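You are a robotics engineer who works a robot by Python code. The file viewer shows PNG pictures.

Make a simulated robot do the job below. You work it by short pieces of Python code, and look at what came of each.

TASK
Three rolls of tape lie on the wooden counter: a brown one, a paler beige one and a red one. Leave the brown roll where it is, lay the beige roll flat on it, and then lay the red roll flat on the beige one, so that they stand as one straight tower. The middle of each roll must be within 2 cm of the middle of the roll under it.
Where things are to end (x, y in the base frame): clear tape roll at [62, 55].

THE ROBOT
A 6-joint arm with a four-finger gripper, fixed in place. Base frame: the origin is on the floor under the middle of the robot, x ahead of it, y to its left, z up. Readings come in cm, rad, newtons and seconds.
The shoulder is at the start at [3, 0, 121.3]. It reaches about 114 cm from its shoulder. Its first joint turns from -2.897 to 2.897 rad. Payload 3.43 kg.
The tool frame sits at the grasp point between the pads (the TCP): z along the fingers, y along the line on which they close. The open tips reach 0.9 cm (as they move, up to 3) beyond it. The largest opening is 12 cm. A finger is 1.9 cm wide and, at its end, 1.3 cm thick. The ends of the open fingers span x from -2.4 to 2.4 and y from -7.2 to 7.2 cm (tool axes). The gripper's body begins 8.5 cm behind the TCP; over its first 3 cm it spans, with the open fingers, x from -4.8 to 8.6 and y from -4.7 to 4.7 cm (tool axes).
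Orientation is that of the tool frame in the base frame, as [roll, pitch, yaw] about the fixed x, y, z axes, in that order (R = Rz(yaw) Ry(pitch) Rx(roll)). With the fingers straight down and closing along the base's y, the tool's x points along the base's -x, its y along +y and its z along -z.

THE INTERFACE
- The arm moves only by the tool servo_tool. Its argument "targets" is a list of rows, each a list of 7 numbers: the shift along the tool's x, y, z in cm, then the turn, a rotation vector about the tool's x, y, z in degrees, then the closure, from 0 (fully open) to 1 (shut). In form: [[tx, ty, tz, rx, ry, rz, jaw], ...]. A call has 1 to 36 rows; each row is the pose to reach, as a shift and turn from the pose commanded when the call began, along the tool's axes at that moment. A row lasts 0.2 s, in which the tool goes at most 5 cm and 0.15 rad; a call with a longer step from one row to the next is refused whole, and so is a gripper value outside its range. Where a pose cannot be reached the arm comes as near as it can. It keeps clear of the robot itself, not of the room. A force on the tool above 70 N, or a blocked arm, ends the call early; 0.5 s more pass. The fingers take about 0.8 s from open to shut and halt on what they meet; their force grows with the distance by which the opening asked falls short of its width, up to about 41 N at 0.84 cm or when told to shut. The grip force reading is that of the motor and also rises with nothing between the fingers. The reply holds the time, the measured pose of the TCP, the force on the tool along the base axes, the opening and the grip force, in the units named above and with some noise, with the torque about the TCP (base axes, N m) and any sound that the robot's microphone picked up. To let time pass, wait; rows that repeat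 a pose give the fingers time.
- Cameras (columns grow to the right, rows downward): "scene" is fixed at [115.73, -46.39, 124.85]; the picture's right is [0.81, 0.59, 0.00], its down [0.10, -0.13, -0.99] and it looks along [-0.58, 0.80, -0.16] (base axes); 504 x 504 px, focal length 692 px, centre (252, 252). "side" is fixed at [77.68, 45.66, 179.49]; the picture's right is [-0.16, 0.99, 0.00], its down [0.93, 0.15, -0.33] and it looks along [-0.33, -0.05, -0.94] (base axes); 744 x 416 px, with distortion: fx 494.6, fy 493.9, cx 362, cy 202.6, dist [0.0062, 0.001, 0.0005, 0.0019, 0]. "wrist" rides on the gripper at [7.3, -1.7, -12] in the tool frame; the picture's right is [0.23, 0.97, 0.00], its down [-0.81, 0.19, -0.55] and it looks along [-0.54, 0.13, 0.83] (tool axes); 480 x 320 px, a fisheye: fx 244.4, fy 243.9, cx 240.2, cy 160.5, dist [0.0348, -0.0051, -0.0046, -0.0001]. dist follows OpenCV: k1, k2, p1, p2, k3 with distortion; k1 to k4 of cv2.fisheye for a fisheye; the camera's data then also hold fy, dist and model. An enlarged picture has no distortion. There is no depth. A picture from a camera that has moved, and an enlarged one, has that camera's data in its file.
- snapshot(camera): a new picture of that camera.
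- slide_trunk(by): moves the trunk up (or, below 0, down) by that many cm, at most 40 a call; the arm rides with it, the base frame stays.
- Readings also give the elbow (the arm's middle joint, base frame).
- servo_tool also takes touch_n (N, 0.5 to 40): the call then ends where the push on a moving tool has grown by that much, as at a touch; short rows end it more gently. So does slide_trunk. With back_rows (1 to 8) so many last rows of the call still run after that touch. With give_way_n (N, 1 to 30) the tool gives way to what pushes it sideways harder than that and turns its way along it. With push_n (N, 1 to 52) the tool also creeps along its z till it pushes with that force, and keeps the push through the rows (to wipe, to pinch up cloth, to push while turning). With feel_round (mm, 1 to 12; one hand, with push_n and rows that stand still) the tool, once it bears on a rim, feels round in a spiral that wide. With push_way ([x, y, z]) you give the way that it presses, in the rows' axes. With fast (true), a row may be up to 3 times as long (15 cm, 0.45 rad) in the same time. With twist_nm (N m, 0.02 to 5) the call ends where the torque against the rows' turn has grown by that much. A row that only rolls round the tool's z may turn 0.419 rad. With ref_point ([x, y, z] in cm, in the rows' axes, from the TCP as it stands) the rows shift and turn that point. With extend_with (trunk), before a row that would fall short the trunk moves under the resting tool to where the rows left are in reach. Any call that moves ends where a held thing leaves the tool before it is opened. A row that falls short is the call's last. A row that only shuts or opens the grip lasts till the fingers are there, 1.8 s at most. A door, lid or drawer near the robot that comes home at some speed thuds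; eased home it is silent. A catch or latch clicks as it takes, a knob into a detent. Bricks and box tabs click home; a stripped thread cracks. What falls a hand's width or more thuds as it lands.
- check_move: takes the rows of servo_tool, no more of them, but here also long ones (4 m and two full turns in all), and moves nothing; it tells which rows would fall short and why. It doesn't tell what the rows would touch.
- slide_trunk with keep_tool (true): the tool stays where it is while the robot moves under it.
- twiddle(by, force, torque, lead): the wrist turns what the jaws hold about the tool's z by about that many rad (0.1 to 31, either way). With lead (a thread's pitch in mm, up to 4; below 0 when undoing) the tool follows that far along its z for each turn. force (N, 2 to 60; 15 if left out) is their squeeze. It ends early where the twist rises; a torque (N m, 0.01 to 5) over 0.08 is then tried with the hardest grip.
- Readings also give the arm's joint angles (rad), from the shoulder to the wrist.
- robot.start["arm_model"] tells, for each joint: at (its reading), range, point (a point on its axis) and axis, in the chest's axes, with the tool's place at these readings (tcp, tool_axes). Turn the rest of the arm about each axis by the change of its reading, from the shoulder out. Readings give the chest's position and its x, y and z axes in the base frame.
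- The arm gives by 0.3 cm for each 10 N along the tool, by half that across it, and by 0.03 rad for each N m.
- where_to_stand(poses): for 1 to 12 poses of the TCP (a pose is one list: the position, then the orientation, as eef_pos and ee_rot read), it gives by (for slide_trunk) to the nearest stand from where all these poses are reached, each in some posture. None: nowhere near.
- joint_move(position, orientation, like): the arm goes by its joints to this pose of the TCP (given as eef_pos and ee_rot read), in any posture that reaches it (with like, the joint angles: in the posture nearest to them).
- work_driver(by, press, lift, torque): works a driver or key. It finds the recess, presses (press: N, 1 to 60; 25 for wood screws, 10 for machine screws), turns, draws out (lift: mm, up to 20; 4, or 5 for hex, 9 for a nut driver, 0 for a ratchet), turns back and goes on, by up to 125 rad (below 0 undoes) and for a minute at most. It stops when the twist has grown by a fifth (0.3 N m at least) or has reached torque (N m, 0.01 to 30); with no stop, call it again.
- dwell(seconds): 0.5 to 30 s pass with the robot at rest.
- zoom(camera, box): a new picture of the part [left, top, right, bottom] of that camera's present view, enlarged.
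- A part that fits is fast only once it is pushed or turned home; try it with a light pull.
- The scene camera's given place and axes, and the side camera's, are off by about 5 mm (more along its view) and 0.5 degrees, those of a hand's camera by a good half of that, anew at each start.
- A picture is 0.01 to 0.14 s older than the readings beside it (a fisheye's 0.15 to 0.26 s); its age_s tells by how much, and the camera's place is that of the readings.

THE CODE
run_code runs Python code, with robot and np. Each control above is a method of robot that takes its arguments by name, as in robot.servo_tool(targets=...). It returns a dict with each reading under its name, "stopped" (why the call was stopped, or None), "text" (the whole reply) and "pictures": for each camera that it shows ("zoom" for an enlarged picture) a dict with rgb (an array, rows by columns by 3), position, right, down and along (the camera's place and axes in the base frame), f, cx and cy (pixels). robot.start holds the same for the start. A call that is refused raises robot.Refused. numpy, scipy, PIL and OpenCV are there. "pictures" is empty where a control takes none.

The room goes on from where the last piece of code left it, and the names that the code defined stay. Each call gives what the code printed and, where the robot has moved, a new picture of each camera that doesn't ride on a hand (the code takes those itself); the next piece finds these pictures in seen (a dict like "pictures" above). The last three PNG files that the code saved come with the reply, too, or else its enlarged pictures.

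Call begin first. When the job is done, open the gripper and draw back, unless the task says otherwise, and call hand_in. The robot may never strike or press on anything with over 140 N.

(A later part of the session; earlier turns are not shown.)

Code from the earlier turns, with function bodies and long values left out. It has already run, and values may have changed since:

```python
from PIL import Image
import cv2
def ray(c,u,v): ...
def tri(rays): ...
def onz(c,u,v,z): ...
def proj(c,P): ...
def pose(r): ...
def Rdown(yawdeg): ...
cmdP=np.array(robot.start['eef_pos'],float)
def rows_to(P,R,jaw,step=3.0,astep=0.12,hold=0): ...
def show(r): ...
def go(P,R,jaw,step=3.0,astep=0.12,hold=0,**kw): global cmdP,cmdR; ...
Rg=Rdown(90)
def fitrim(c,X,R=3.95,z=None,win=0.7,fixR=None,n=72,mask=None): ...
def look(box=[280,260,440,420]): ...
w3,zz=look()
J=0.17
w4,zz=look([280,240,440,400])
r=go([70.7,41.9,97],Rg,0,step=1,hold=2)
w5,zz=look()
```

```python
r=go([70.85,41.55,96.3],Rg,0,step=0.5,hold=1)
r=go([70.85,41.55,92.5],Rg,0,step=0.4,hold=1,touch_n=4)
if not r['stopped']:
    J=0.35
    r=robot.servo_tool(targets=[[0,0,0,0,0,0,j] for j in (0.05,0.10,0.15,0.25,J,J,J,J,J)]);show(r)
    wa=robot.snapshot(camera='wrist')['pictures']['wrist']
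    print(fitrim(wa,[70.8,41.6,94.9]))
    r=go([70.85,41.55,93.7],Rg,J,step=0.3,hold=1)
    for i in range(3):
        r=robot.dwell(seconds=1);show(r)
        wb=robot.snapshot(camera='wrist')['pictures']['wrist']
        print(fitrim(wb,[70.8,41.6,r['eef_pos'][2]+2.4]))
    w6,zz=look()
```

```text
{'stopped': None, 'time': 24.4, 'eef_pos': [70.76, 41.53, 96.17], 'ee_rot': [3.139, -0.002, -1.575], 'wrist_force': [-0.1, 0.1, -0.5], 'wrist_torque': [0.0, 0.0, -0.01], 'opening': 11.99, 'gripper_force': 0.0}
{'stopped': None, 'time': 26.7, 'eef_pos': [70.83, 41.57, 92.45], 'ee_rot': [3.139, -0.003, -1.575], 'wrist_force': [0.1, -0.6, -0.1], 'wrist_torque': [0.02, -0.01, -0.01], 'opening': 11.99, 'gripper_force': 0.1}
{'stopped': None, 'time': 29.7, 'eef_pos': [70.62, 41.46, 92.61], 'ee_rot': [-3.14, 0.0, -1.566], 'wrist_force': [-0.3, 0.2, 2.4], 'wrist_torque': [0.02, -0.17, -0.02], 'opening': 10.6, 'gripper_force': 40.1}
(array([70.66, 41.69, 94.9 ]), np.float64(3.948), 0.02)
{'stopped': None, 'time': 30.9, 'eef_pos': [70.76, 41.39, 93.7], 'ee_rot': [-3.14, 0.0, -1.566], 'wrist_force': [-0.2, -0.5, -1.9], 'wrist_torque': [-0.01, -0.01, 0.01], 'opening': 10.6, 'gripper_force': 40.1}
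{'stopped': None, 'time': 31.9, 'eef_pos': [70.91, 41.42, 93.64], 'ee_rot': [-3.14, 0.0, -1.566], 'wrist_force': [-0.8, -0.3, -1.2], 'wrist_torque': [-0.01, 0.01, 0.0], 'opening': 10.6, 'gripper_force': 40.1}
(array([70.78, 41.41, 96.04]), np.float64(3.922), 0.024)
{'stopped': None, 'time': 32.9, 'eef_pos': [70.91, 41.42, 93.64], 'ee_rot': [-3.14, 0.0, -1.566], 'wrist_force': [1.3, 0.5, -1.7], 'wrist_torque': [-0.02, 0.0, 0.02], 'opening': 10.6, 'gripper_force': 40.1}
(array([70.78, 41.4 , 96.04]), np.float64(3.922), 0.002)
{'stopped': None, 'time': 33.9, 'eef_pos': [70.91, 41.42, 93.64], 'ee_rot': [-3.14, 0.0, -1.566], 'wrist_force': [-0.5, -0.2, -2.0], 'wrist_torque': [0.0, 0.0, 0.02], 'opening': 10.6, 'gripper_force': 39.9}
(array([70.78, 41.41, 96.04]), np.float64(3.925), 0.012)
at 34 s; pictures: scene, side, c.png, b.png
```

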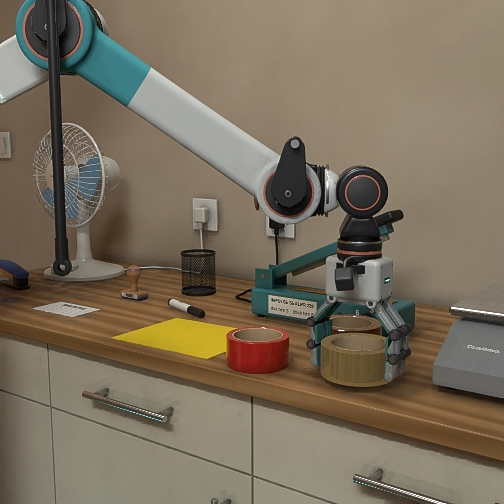

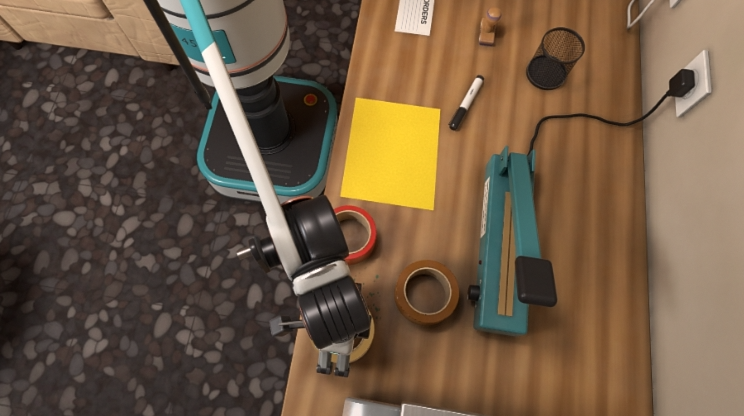

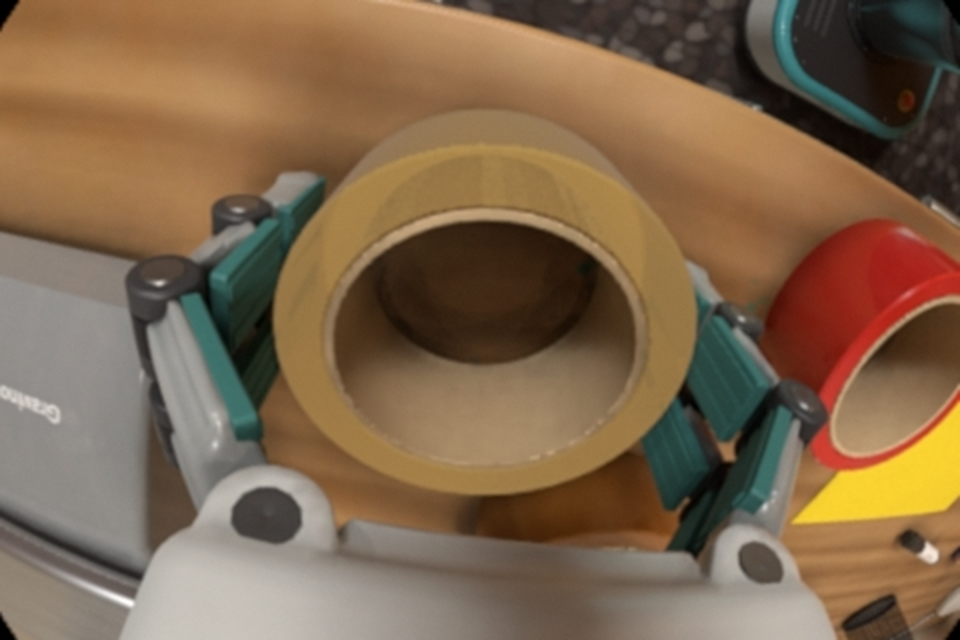

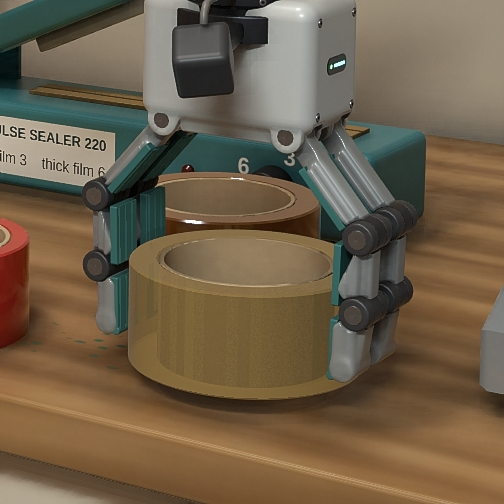

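```python
r=go([70.85,41.55,99.8],Rg,J,step=0.7,hold=1)
wb=robot.snapshot(camera='wrist')['pictures']['wrist']
f=fitrim(wb,[70.8,41.6,r['eef_pos'][2]+2.4]);print(f)
if not r['stopped'] and abs(f[1]-3.925)<0.05:
    r=go([62.0,55.0,99.8],Rg,J,step=0.9,hold=2)
    r=robot.dwell(seconds=0.5);show(r)
w7,zz=look([270,220,430,380])
print(fitrim(w7,np.array(r['eef_pos'])+[0,0,2.4]))
```

```text
{'stopped': None, 'time': 36.4, 'eef_pos': [70.76, 41.59, 99.77], 'ee_rot': [-3.14, 0.0, -1.566], 'wrist_force': [0.4, -0.1, -1.7], 'wrist_torque': [-0.03, 0.0, -0.01], 'opening': 10.6, 'gripper_force': 40.2}
(array([ 70.79,  41.55, 102.17]), np.float64(3.935), 0.022)
{'stopped': None, 'time': 40.6, 'eef_pos': [62.0, 55.0, 99.73], 'ee_rot': [-3.14, 0.0, -1.566], 'wrist_force': [0.6, -0.8, -2.4], 'wrist_torque': [0.0, 0.0, 0.0], 'opening': 10.6, 'gripper_force': 39.6}
{'stopped': None, 'time': 41.1, 'eef_pos': [61.99, 55.0, 99.73], 'ee_rot': [-3.14, 0.0, -1.566], 'wrist_force': [-0.4, -0.9, -2.0], 'wrist_torque': [0.01, 0.01, 0.03], 'opening': 10.6, 'gripper_force': 39.8}
(array([ 61.82,  54.99, 102.13]), np.float64(3.96), 0.002)
at 41 s; pictures: scene, side, c.png, b.png
```

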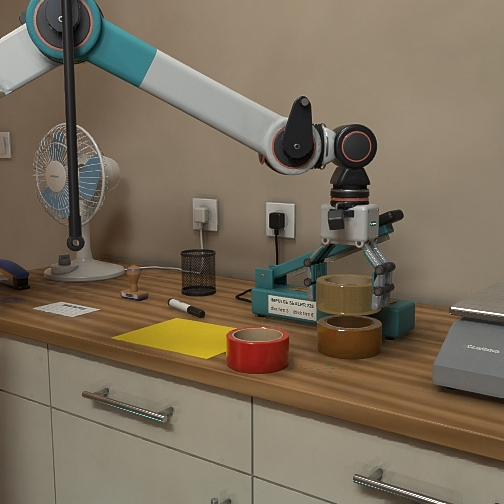

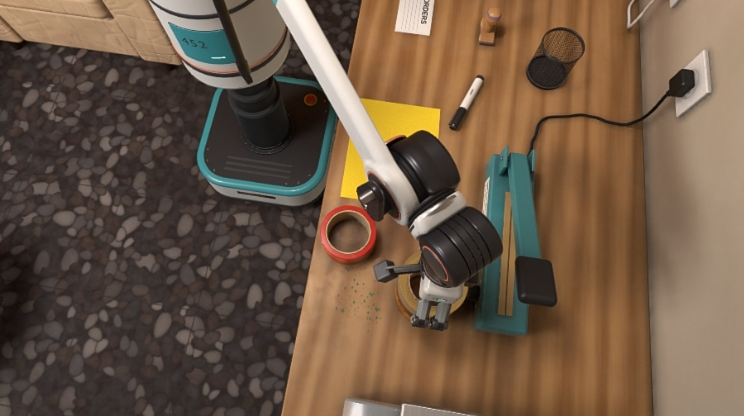

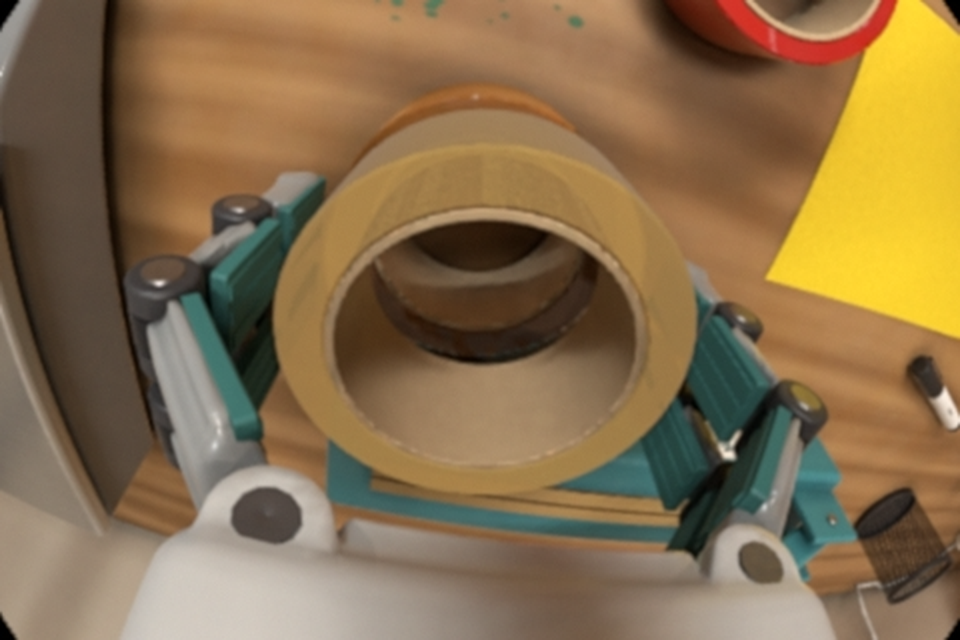

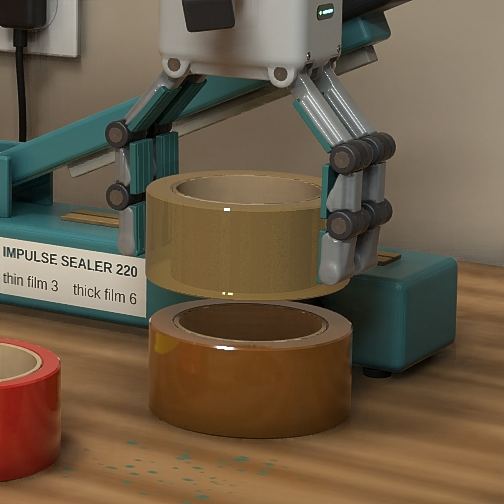

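```python
r=go([62.15,55.1,98.3],Rg,J,step=0.4,hold=1)
r=go([62.15,55.1,96.7],Rg,J,step=0.1,touch_n=3)
r=robot.dwell(seconds=0.6);show(r)
w7,zz=look([270,220,430,380])
```

```text
{'stopped': None, 'time': 42.2, 'eef_pos': [62.0, 54.97, 98.26], 'ee_rot': [-3.14, 0.0, -1.566], 'wrist_force': [-0.5, -0.8, -1.3], 'wrist_torque': [-0.02, 0.03, -0.03], 'opening': 10.6, 'gripper_force': 40.1}
time: 44.9
eef_pos: [62.12, 55.03, 97.31]
ee_rot: [-3.138, 0.0, -1.566]
wrist_force: [-0.7, -0.2, 0.0]
wrist_torque: [-0.04, -0.08, -0.03]
opening: 10.6
gripper_force: 39.7
joint angles: [-0.75, 1.08, 0.0, 2.082, -0.003, 1.566, -0.826]
elbow: [29.88, 24.97, 141.02]
joints allow a turn about the tool's z of: [3.84, -2.094]
trunk travel left (down, up): [-20.0, 34.0]
chest position: [0.5, 0.42, 121.31]
chest axes: [[1.0, 0.0, -0.0033], [0.0, 1.0, -0.0034], [0.0033, 0.0034, 1.0]]
stopped in row 11: the force on the tool changed by as much as was asked; the commanded pose now lies on the row's line, as far along as the tool got
{'stopped': None, 'time': 45.5, 'eef_pos': [62.12, 55.04, 97.31], 'ee_rot': [-3.138, 0.0, -1.566], 'wrist_force': [0.6, -0.8, -0.7], 'wrist_torque': [-0.02, -0.06, -0.03], 'opening': 10.6, 'gripper_force': 40.0}
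at 46 s; pictures: scene, side, c.png, b.png
```

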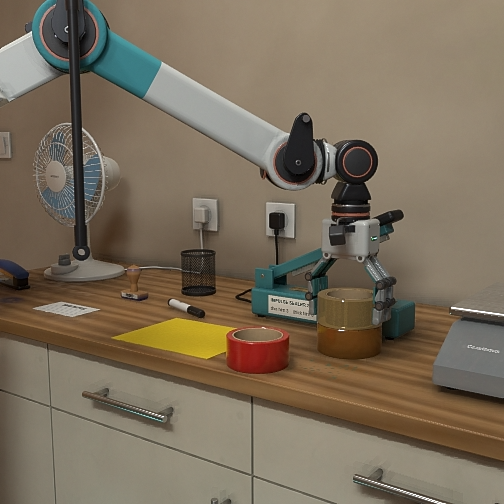

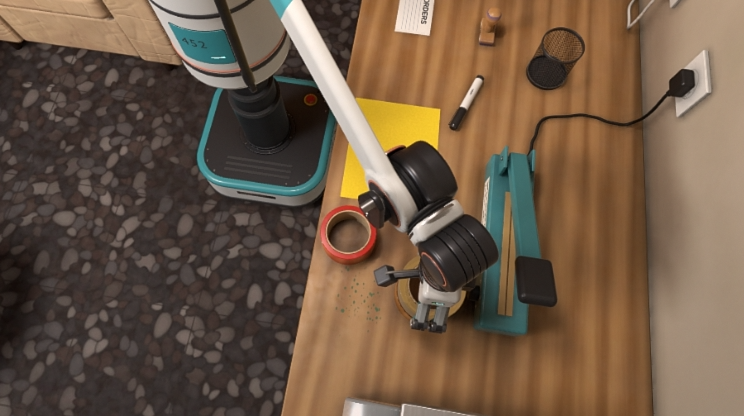

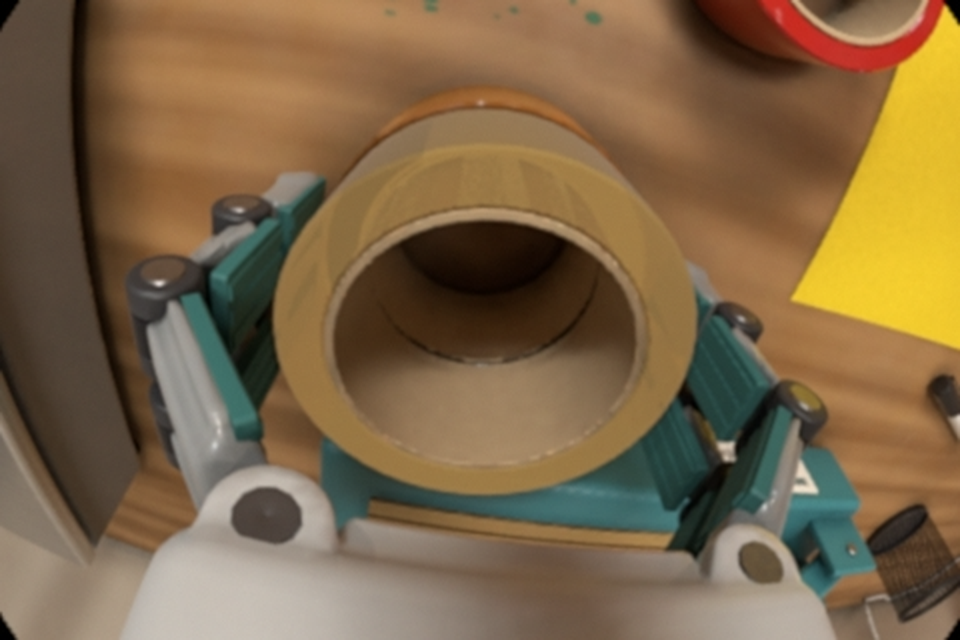

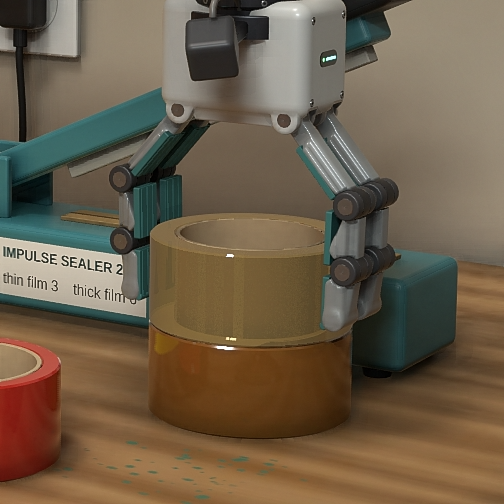

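```python
r=robot.servo_tool(targets=[[0,0,0,0,0,0,0]]*5);show(r)
assert r['opening']>11.8
r=go([cmdP[0],cmdP[1],104],Rg,0,step=0.6,hold=1,touch_n=5)
assert not r['stopped']
r=go([cmdP[0],cmdP[1],107],Rg,0,step=1.5)
r=go([53.6,39.8,107],Rg,0,step=2,hold=1)
r=go([53.6,39.8,98],Rg,0,step=1.5,hold=2)
r=robot.dwell(seconds=0.6);show(r)
w8,zz=look([200,240,400,440])
print(fitrim(w8,[53.6,39.8,94.9]))
```

```text
{'stopped': None, 'time': 46.9, 'eef_pos': [62.06, 55.03, 97.39], 'ee_rot': [-3.14, 0.0, -1.566], 'wrist_force': [0.9, 0.3, -0.2], 'wrist_torque': [-0.02, -0.01, 0.0], 'opening': 11.96, 'gripper_force': 0.0}
{'stopped': None, 'time': 49.9, 'eef_pos': [62.08, 55.09, 104.01], 'ee_rot': [3.138, 0.003, -1.574], 'wrist_force': [0.0, 0.2, 0.4], 'wrist_torque': [-0.01, 0.0, 0.02], 'opening': 11.96, 'gripper_force': 0.0}
{'stopped': None, 'time': 50.8, 'eef_pos': [62.13, 55.16, 107.02], 'ee_rot': [3.136, 0.003, -1.574], 'wrist_force': [0.6, 0.4, -0.3], 'wrist_torque': [-0.01, 0.02, 0.01], 'opening': 11.96, 'gripper_force': 0.0}
{'stopped': None, 'time': 53.1, 'eef_pos': [53.27, 40.06, 106.96], 'ee_rot': [3.138, 0.003, -1.574], 'wrist_force': [0.1, 0.3, 0.0], 'wrist_torque': [0.0, 0.0, 0.03], 'opening': 11.96, 'gripper_force': 0.0}
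{'stopped': None, 'time': 54.7, 'eef_pos': [53.45, 39.89, 97.96], 'ee_rot': [3.138, 0.003, -1.574], 'wrist_force': [0.9, 0.0, -0.3], 'wrist_torque': [0.03, -0.02, -0.01], 'opening': 11.96, 'gripper_force': 0.0}
{'stopped': None, 'time': 55.3, 'eef_pos': [53.47, 39.9, 97.95], 'ee_rot': [3.138, 0.003, -1.574], 'wrist_force': [-0.9, -0.1, 0.7], 'wrist_torque': [-0.05, -0.01, 0.01], 'opening': 11.96, 'gripper_force': 0.1}
(array([53.97, 39.73, 94.9 ]), np.float64(3.944), 0.001)
at 55 s; pictures: scene, side, c.png, b.png
```

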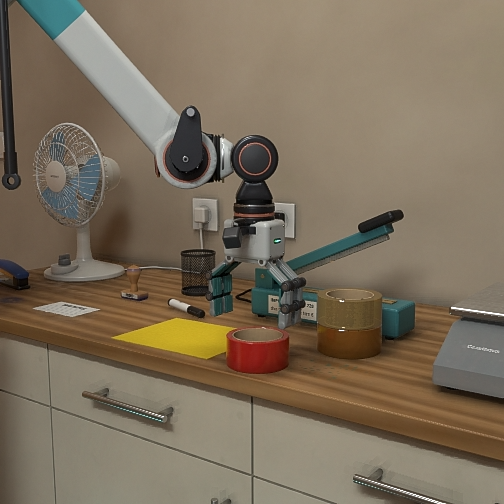

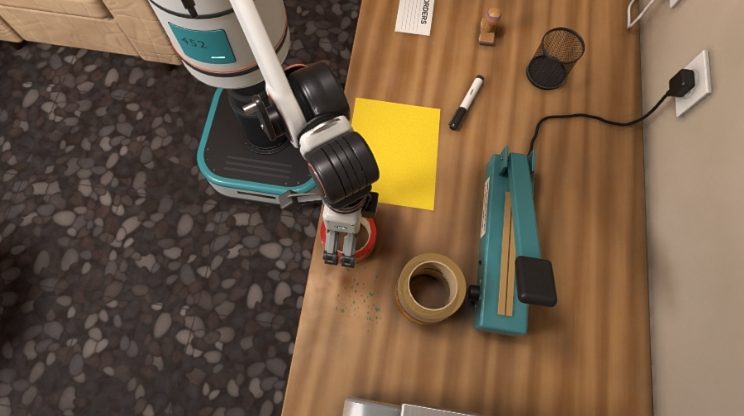

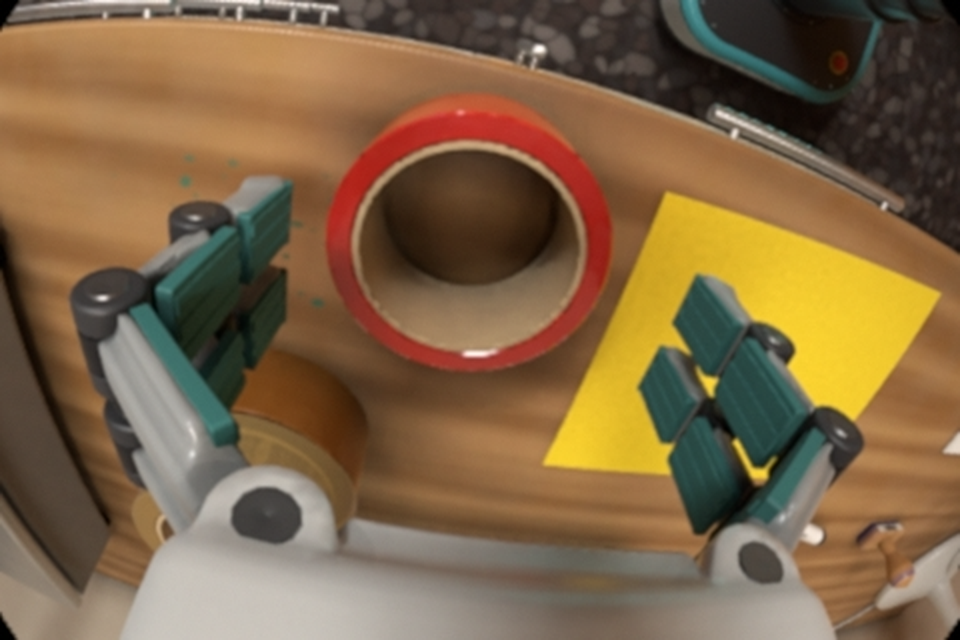

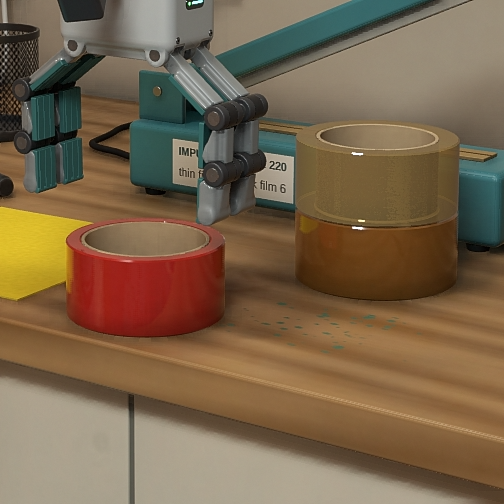

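```python
r=go([54.05,39.7,96.5],Rg,0,step=0.5,hold=1)
r=go([54.05,39.7,92.9],Rg,0,step=0.4,hold=1,touch_n=4)
assert not r['stopped']
wa=robot.snapshot(camera='wrist')['pictures']['wrist']
print(fitrim(wa,[54,39.7,94.9]))
J=0.42
r=robot.servo_tool(targets=[[0,0,0,0,0,0,j] for j in (0.06,0.12,0.17,0.22,0.3,J,J,J,J,J)]);show(r)
wa=robot.snapshot(camera='wrist')['pictures']['wrist']
print(fitrim(wa,[54,39.7,94.9]))
r=go([54.05,39.7,94.1],Rg,J,step=0.3,hold=1)
for i in range(2):
    r=robot.dwell(seconds=1);show(r)
    wb=robot.snapshot(camera='wrist')['pictures']['wrist']
    print(fitrim(wb,[54,39.7,r['eef_pos'][2]+2.0]))
w9,zz=look([200,240,400,440])
```

```text
{'stopped': None, 'time': 56.5, 'eef_pos': [53.87, 39.66, 96.57], 'ee_rot': [3.136, 0.003, -1.574], 'wrist_force': [-0.2, 1.1, 0.2], 'wrist_torque': [0.01, -0.01, -0.01], 'opening': 11.96, 'gripper_force': 0.1}
{'stopped': None, 'time': 58.9, 'eef_pos': [53.92, 39.83, 93.03], 'ee_rot': [3.138, 0.003, -1.574], 'wrist_force': [0.0, 0.2, 0.4], 'wrist_torque': [-0.01, 0.02, -0.02], 'opening': 11.96, 'gripper_force': 0.1}
(array([53.81, 39.87, 94.9 ]), np.float64(3.954), 0.023)
{'stopped': None, 'time': 62.1, 'eef_pos': [53.93, 39.84, 93.06], 'ee_rot': [3.136, 0.002, -1.573], 'wrist_force': [0.0, 0.0, -0.3], 'wrist_torque': [0.02, 0.01, 0.02], 'opening': 9.84, 'gripper_force': 40.4}
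(array([53.85, 39.88, 94.9 ]), np.float64(3.982), 0.024)
{'stopped': None, 'time': 63.5, 'eef_pos': [53.92, 39.74, 94.09], 'ee_rot': [3.137, 0.002, -1.574], 'wrist_force': [-0.1, -0.4, -1.1], 'wrist_torque': [-0.04, 0.01, -0.01], 'opening': 9.84, 'gripper_force': 40.6}
{'stopped': None, 'time': 64.5, 'eef_pos': [53.91, 39.74, 94.09], 'ee_rot': [3.137, 0.002, -1.574], 'wrist_force': [-0.9, 0.2, -1.1], 'wrist_torque': [0.01, 0.0, 0.02], 'opening': 9.84, 'gripper_force': 39.6}
(array([53.76, 39.85, 96.09]), np.float64(3.939), 0.023)
{'stopped': None, 'time': 65.5, 'eef_pos': [53.91, 39.74, 94.09], 'ee_rot': [3.137, 0.002, -1.574], 'wrist_force': [0.2, 0.2, -1.7], 'wrist_torque': [0.0, 0.02, 0.0], 'opening': 9.84, 'gripper_force': 40.4}
(array([53.76, 39.85, 96.09]), np.float64(3.94), 0.023)
at 65 s; pictures: scene, side, c.png, b.png
```

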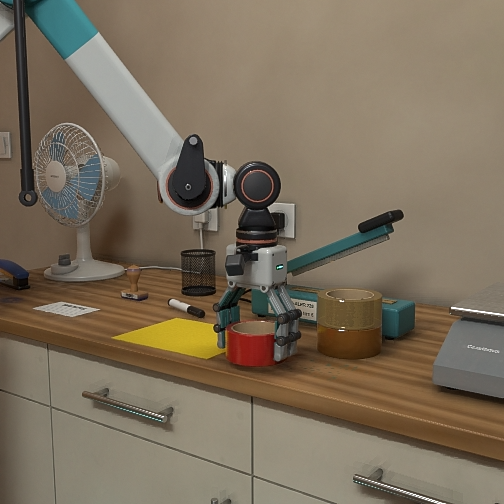

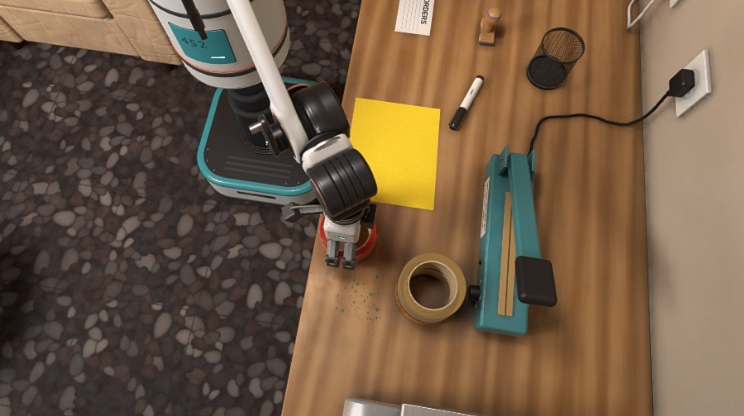

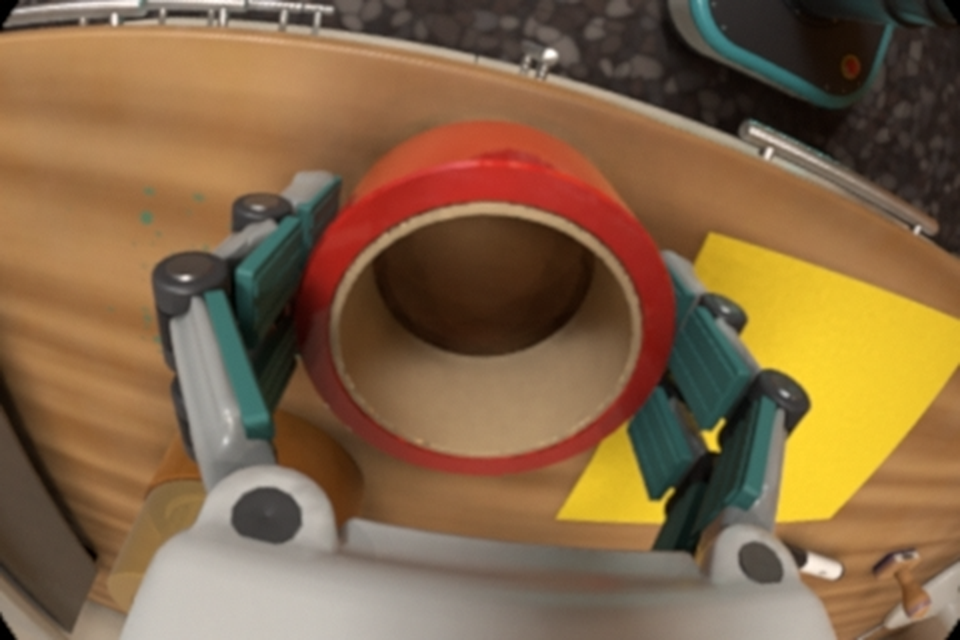

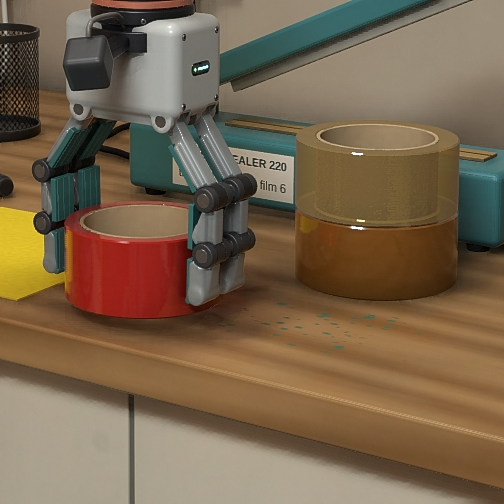

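```python
r=go([54.05,39.7,105],Rg,J,step=0.8,hold=1)
wb=robot.snapshot(camera='wrist')['pictures']['wrist']
f=fitrim(wb,np.array(r['eef_pos'])+[0,0,2.0]);print(f)
assert not r['stopped'] and abs(f[1]-3.94)<0.06
r=go([62.1,54.95,105],Rg,J,step=0.9,hold=2)
r=robot.dwell(seconds=0.5);show(r)
w10,zz=look([270,210,430,370])
print(fitrim(w10,np.array(r['eef_pos'])+[0,0,2.0]))
```

```text
{'stopped': None, 'time': 68.7, 'eef_pos': [54.0, 39.76, 104.98], 'ee_rot': [3.137, 0.002, -1.574], 'wrist_force': [0.6, 1.1, -1.2], 'wrist_torque': [0.0, 0.02, 0.01], 'opening': 9.84, 'gripper_force': 40.9}
(array([ 53.87,  39.78, 106.98]), np.float64(3.926), 0.023)
{'stopped': None, 'time': 73.2, 'eef_pos': [61.91, 54.98, 105.11], 'ee_rot': [-3.141, 0.005, -1.574], 'wrist_force': [-0.3, -1.1, -1.6], 'wrist_torque': [-0.04, 0.01, -0.03], 'opening': 9.84, 'gripper_force': 40.1}
{'stopped': None, 'time': 73.7, 'eef_pos': [61.93, 55.0, 105.1], 'ee_rot': [3.14, 0.003, -1.574], 'wrist_force': [-0.2, 0.7, -1.7], 'wrist_torque': [0.03, 0.04, 0.04], 'opening': 9.84, 'gripper_force': 39.9}
(array([ 61.94,  54.84, 107.1 ]), np.float64(3.892), 0.024)
at 74 s; pictures: scene, side, c.png, b.png
```

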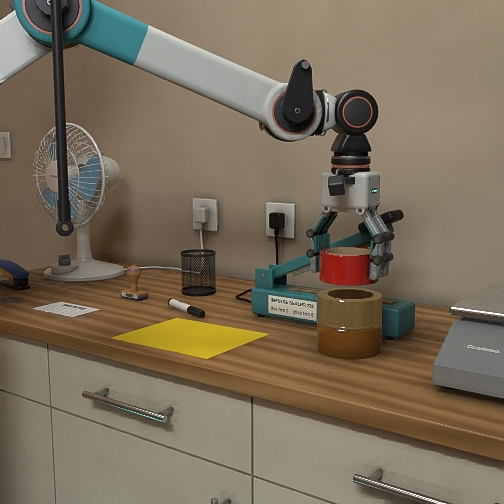

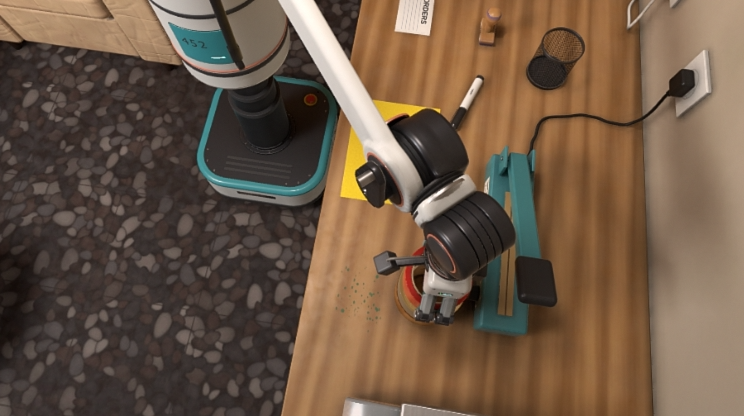

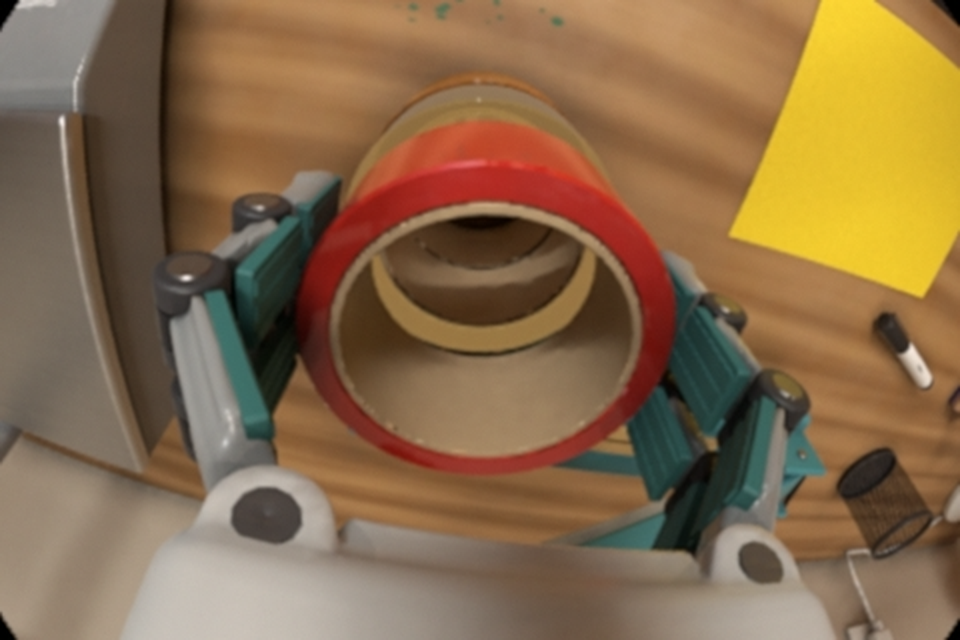

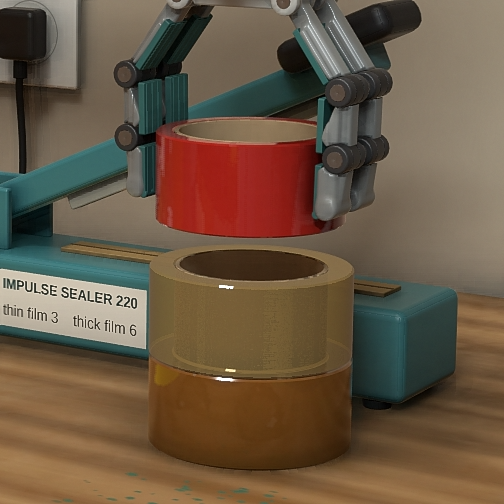

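```python
r=go([62.2,55.05,103.5],Rg,J,step=0.4,hold=1)
r=go([62.2,55.05,101.9],Rg,J,step=0.1,touch_n=3)
r=robot.dwell(seconds=0.6);show(r)
w11,zz=look([270,210,430,370])
```

```text
{'stopped': None, 'time': 75.0, 'eef_pos': [62.29, 54.98, 103.4], 'ee_rot': [-3.141, 0.005, -1.574], 'wrist_force': [-0.4, 0.3, -2.1], 'wrist_torque': [0.0, 0.03, 0.0], 'opening': 9.84, 'gripper_force': 40.7}
time: 78.0
eef_pos: [62.24, 55.05, 102.71]
ee_rot: [3.139, 0.005, -1.573]
wrist_force: [-1.3, 0.0, 0.6]
wrist_torque: [-0.03, 0.07, 0.01]
opening: 9.84
gripper_force: 40.2
joint angles: [-0.747, 1.014, 0.0, 1.998, 0.005, 1.566, -0.82]
elbow: [28.83, 24.01, 143.57]
joints allow a turn about the tool's z of: [3.84, -2.094]
trunk travel left (down, up): [-20.0, 34.0]
chest position: [0.37, 0.35, 121.23]
chest axes: [[1.0, 0.0, -0.0033], [0.0, 1.0, -0.0033], [0.0033, 0.0033, 1.0]]
stopped in row 12: the force on the tool changed by as much as was asked; the commanded pose now lies on the row's line, as far along as the tool got
{'stopped': None, 'time': 78.6, 'eef_pos': [62.24, 55.05, 102.71], 'ee_rot': [3.139, 0.005, -1.573], 'wrist_force': [-0.8, -1.1, 0.5], 'wrist_torque': [-0.02, 0.06, 0.05], 'opening': 9.84, 'gripper_force': 40.7}
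at 79 s; pictures: scene, side, c.png, b.png
```

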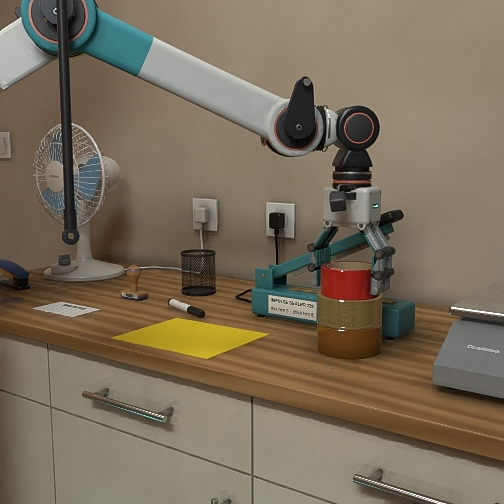

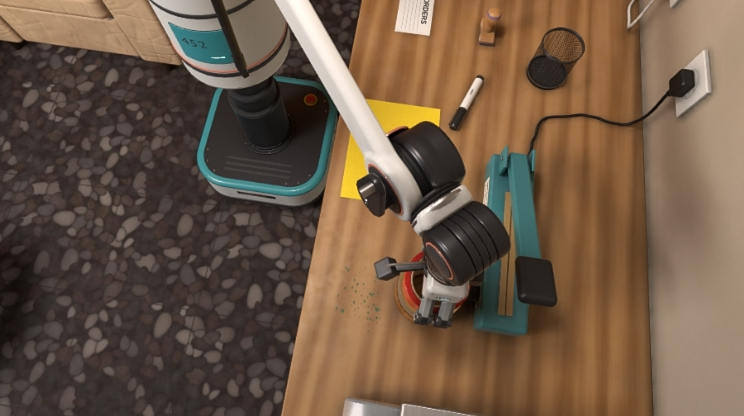

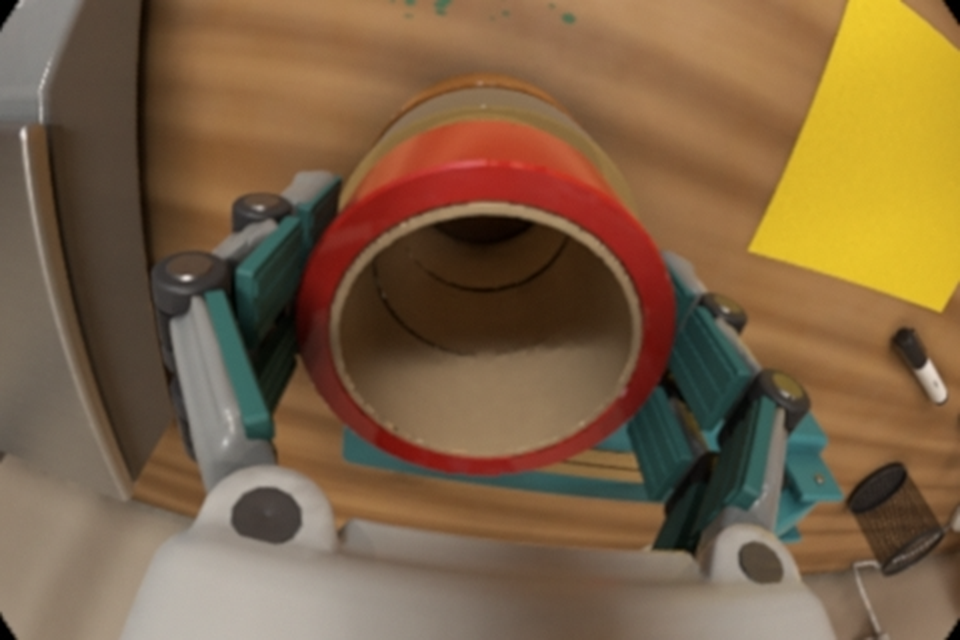

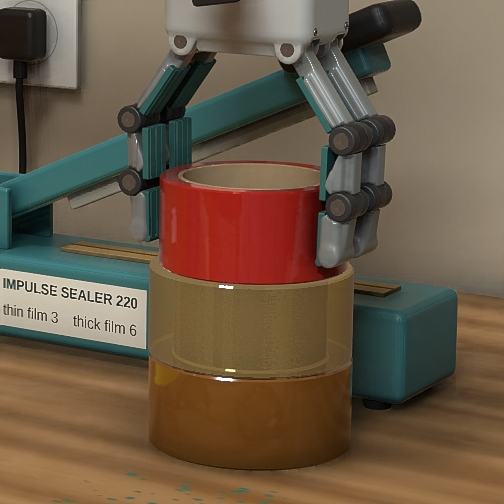

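```python
r=robot.servo_tool(targets=[[0,0,0,0,0,0,0]]*5);show(r)
assert r['opening']>11.8
r=go([cmdP[0],cmdP[1],109],Rg,0,step=0.6,hold=1,touch_n=5)
assert not r['stopped']
r=go([cmdP[0],cmdP[1]-1,118],Rg,0,step=1.5)
r=go([42,32,123],Rg,0,step=2.5,hold=1)
r=robot.dwell(seconds=3);show(r)
S2=robot.zoom(camera='side',box=[340,230,530,340])['pictures']['zoom']
C2=robot.zoom(camera='scene',box=[285,245,415,375])['pictures']['zoom']
Image.fromarray(S2['rgb']).save('a.png');Image.fromarray(C2['rgb']).save('b.png')
print('red top (side cam); brown was 62.4,54.62:',fitrim(S2,[62.4,54.6,104.1]))
im=C2['rgb'].copy()
a=np.linspace(0,2*np.pi,40)
for z,rad in [(89.7,5.45),(94.45,5.45),(99.25,5.45),(104.05,5.0)]:
    for u in proj(C2,np.c_[62.49+rad*np.cos(a),54.6+rad*np.sin(a),0*a+z]): cv2.circle(im,(int(u[0]),int(u[1])),1,(0,255,255),-1)
Image.fromarray(im).save('c.png')
```

```text
{'stopped': None, 'time': 80.1, 'eef_pos': [62.19, 55.04, 102.72], 'ee_rot': [3.139, 0.005, -1.573], 'wrist_force': [0.4, -0.6, 0.4], 'wrist_torque': [0.0, 0.01, -0.01], 'opening': 11.99, 'gripper_force': 0.0}
{'stopped': None, 'time': 83.0, 'eef_pos': [62.06, 55.07, 108.81], 'ee_rot': [3.14, -0.005, -1.575], 'wrist_force': [-0.2, 0.0, 1.1], 'wrist_torque': [0.03, 0.01, 0.01], 'opening': 11.99, 'gripper_force': 0.0}
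{'stopped': None, 'time': 84.9, 'eef_pos': [62.07, 54.16, 117.88], 'ee_rot': [3.14, -0.005, -1.575], 'wrist_force': [0.1, -0.3, 0.4], 'wrist_torque': [0.02, -0.01, -0.01], 'opening': 11.99, 'gripper_force': 0.1}
{'stopped': None, 'time': 88.2, 'eef_pos': [41.85, 32.25, 122.91], 'ee_rot': [3.14, -0.005, -1.575], 'wrist_force': [-0.6, 1.2, 0.1], 'wrist_torque': [0.0, -0.02, 0.03], 'opening': 11.99, 'gripper_force': 0.1}
{'stopped': None, 'time': 91.2, 'eef_pos': [41.85, 32.27, 122.91], 'ee_rot': [3.14, -0.005, -1.575], 'wrist_force': [0.5, 1.0, -0.5], 'wrist_torque': [0.03, -0.02, -0.01], 'opening': 11.99, 'gripper_force': 0.1}
red top (side cam); brown was 62.4,54.62: (array([ 62.28,  54.88, 104.1 ]), np.float64(3.936), 0.002)
at 91 s; pictures: scene, side, a.png, b.png, c.png
```

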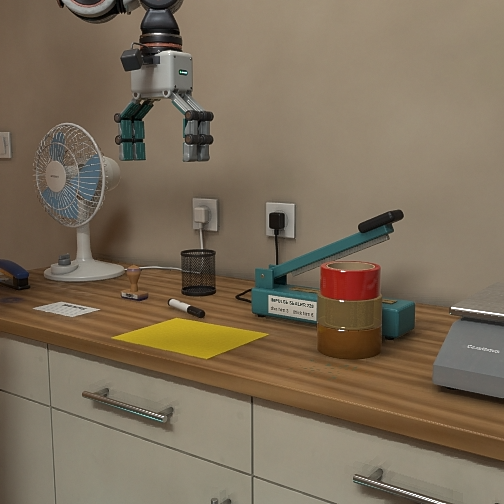

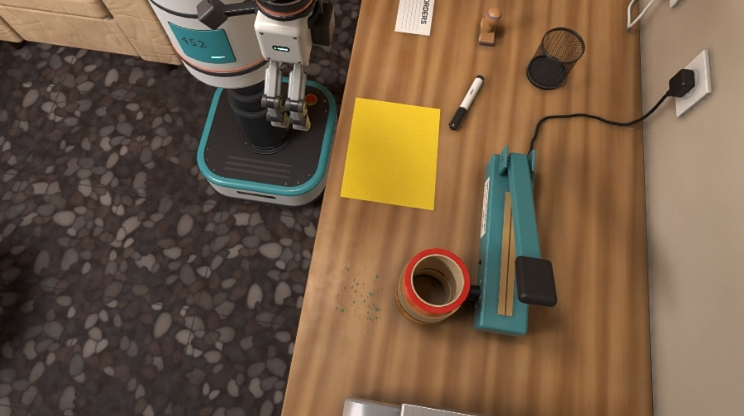

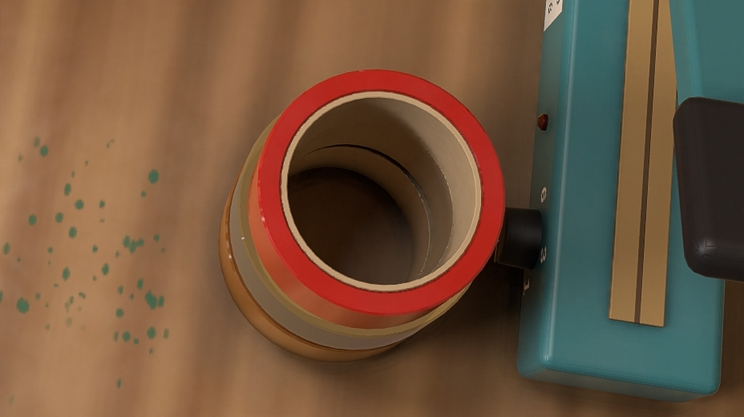

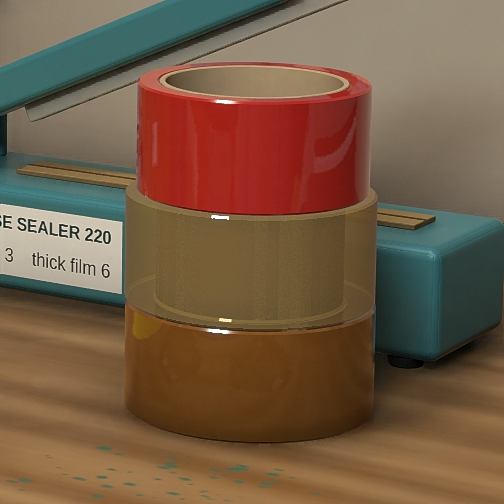

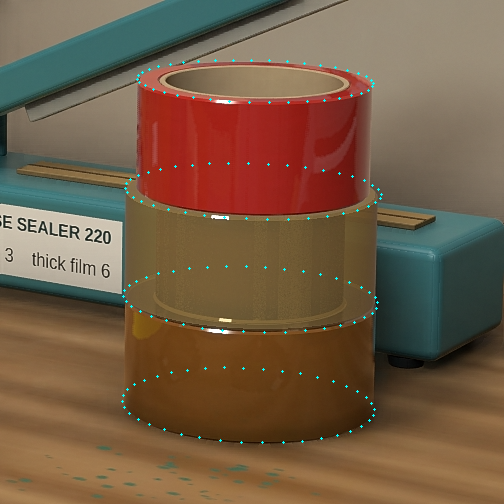

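Request:
hand_in()

```text
Handed in.
```

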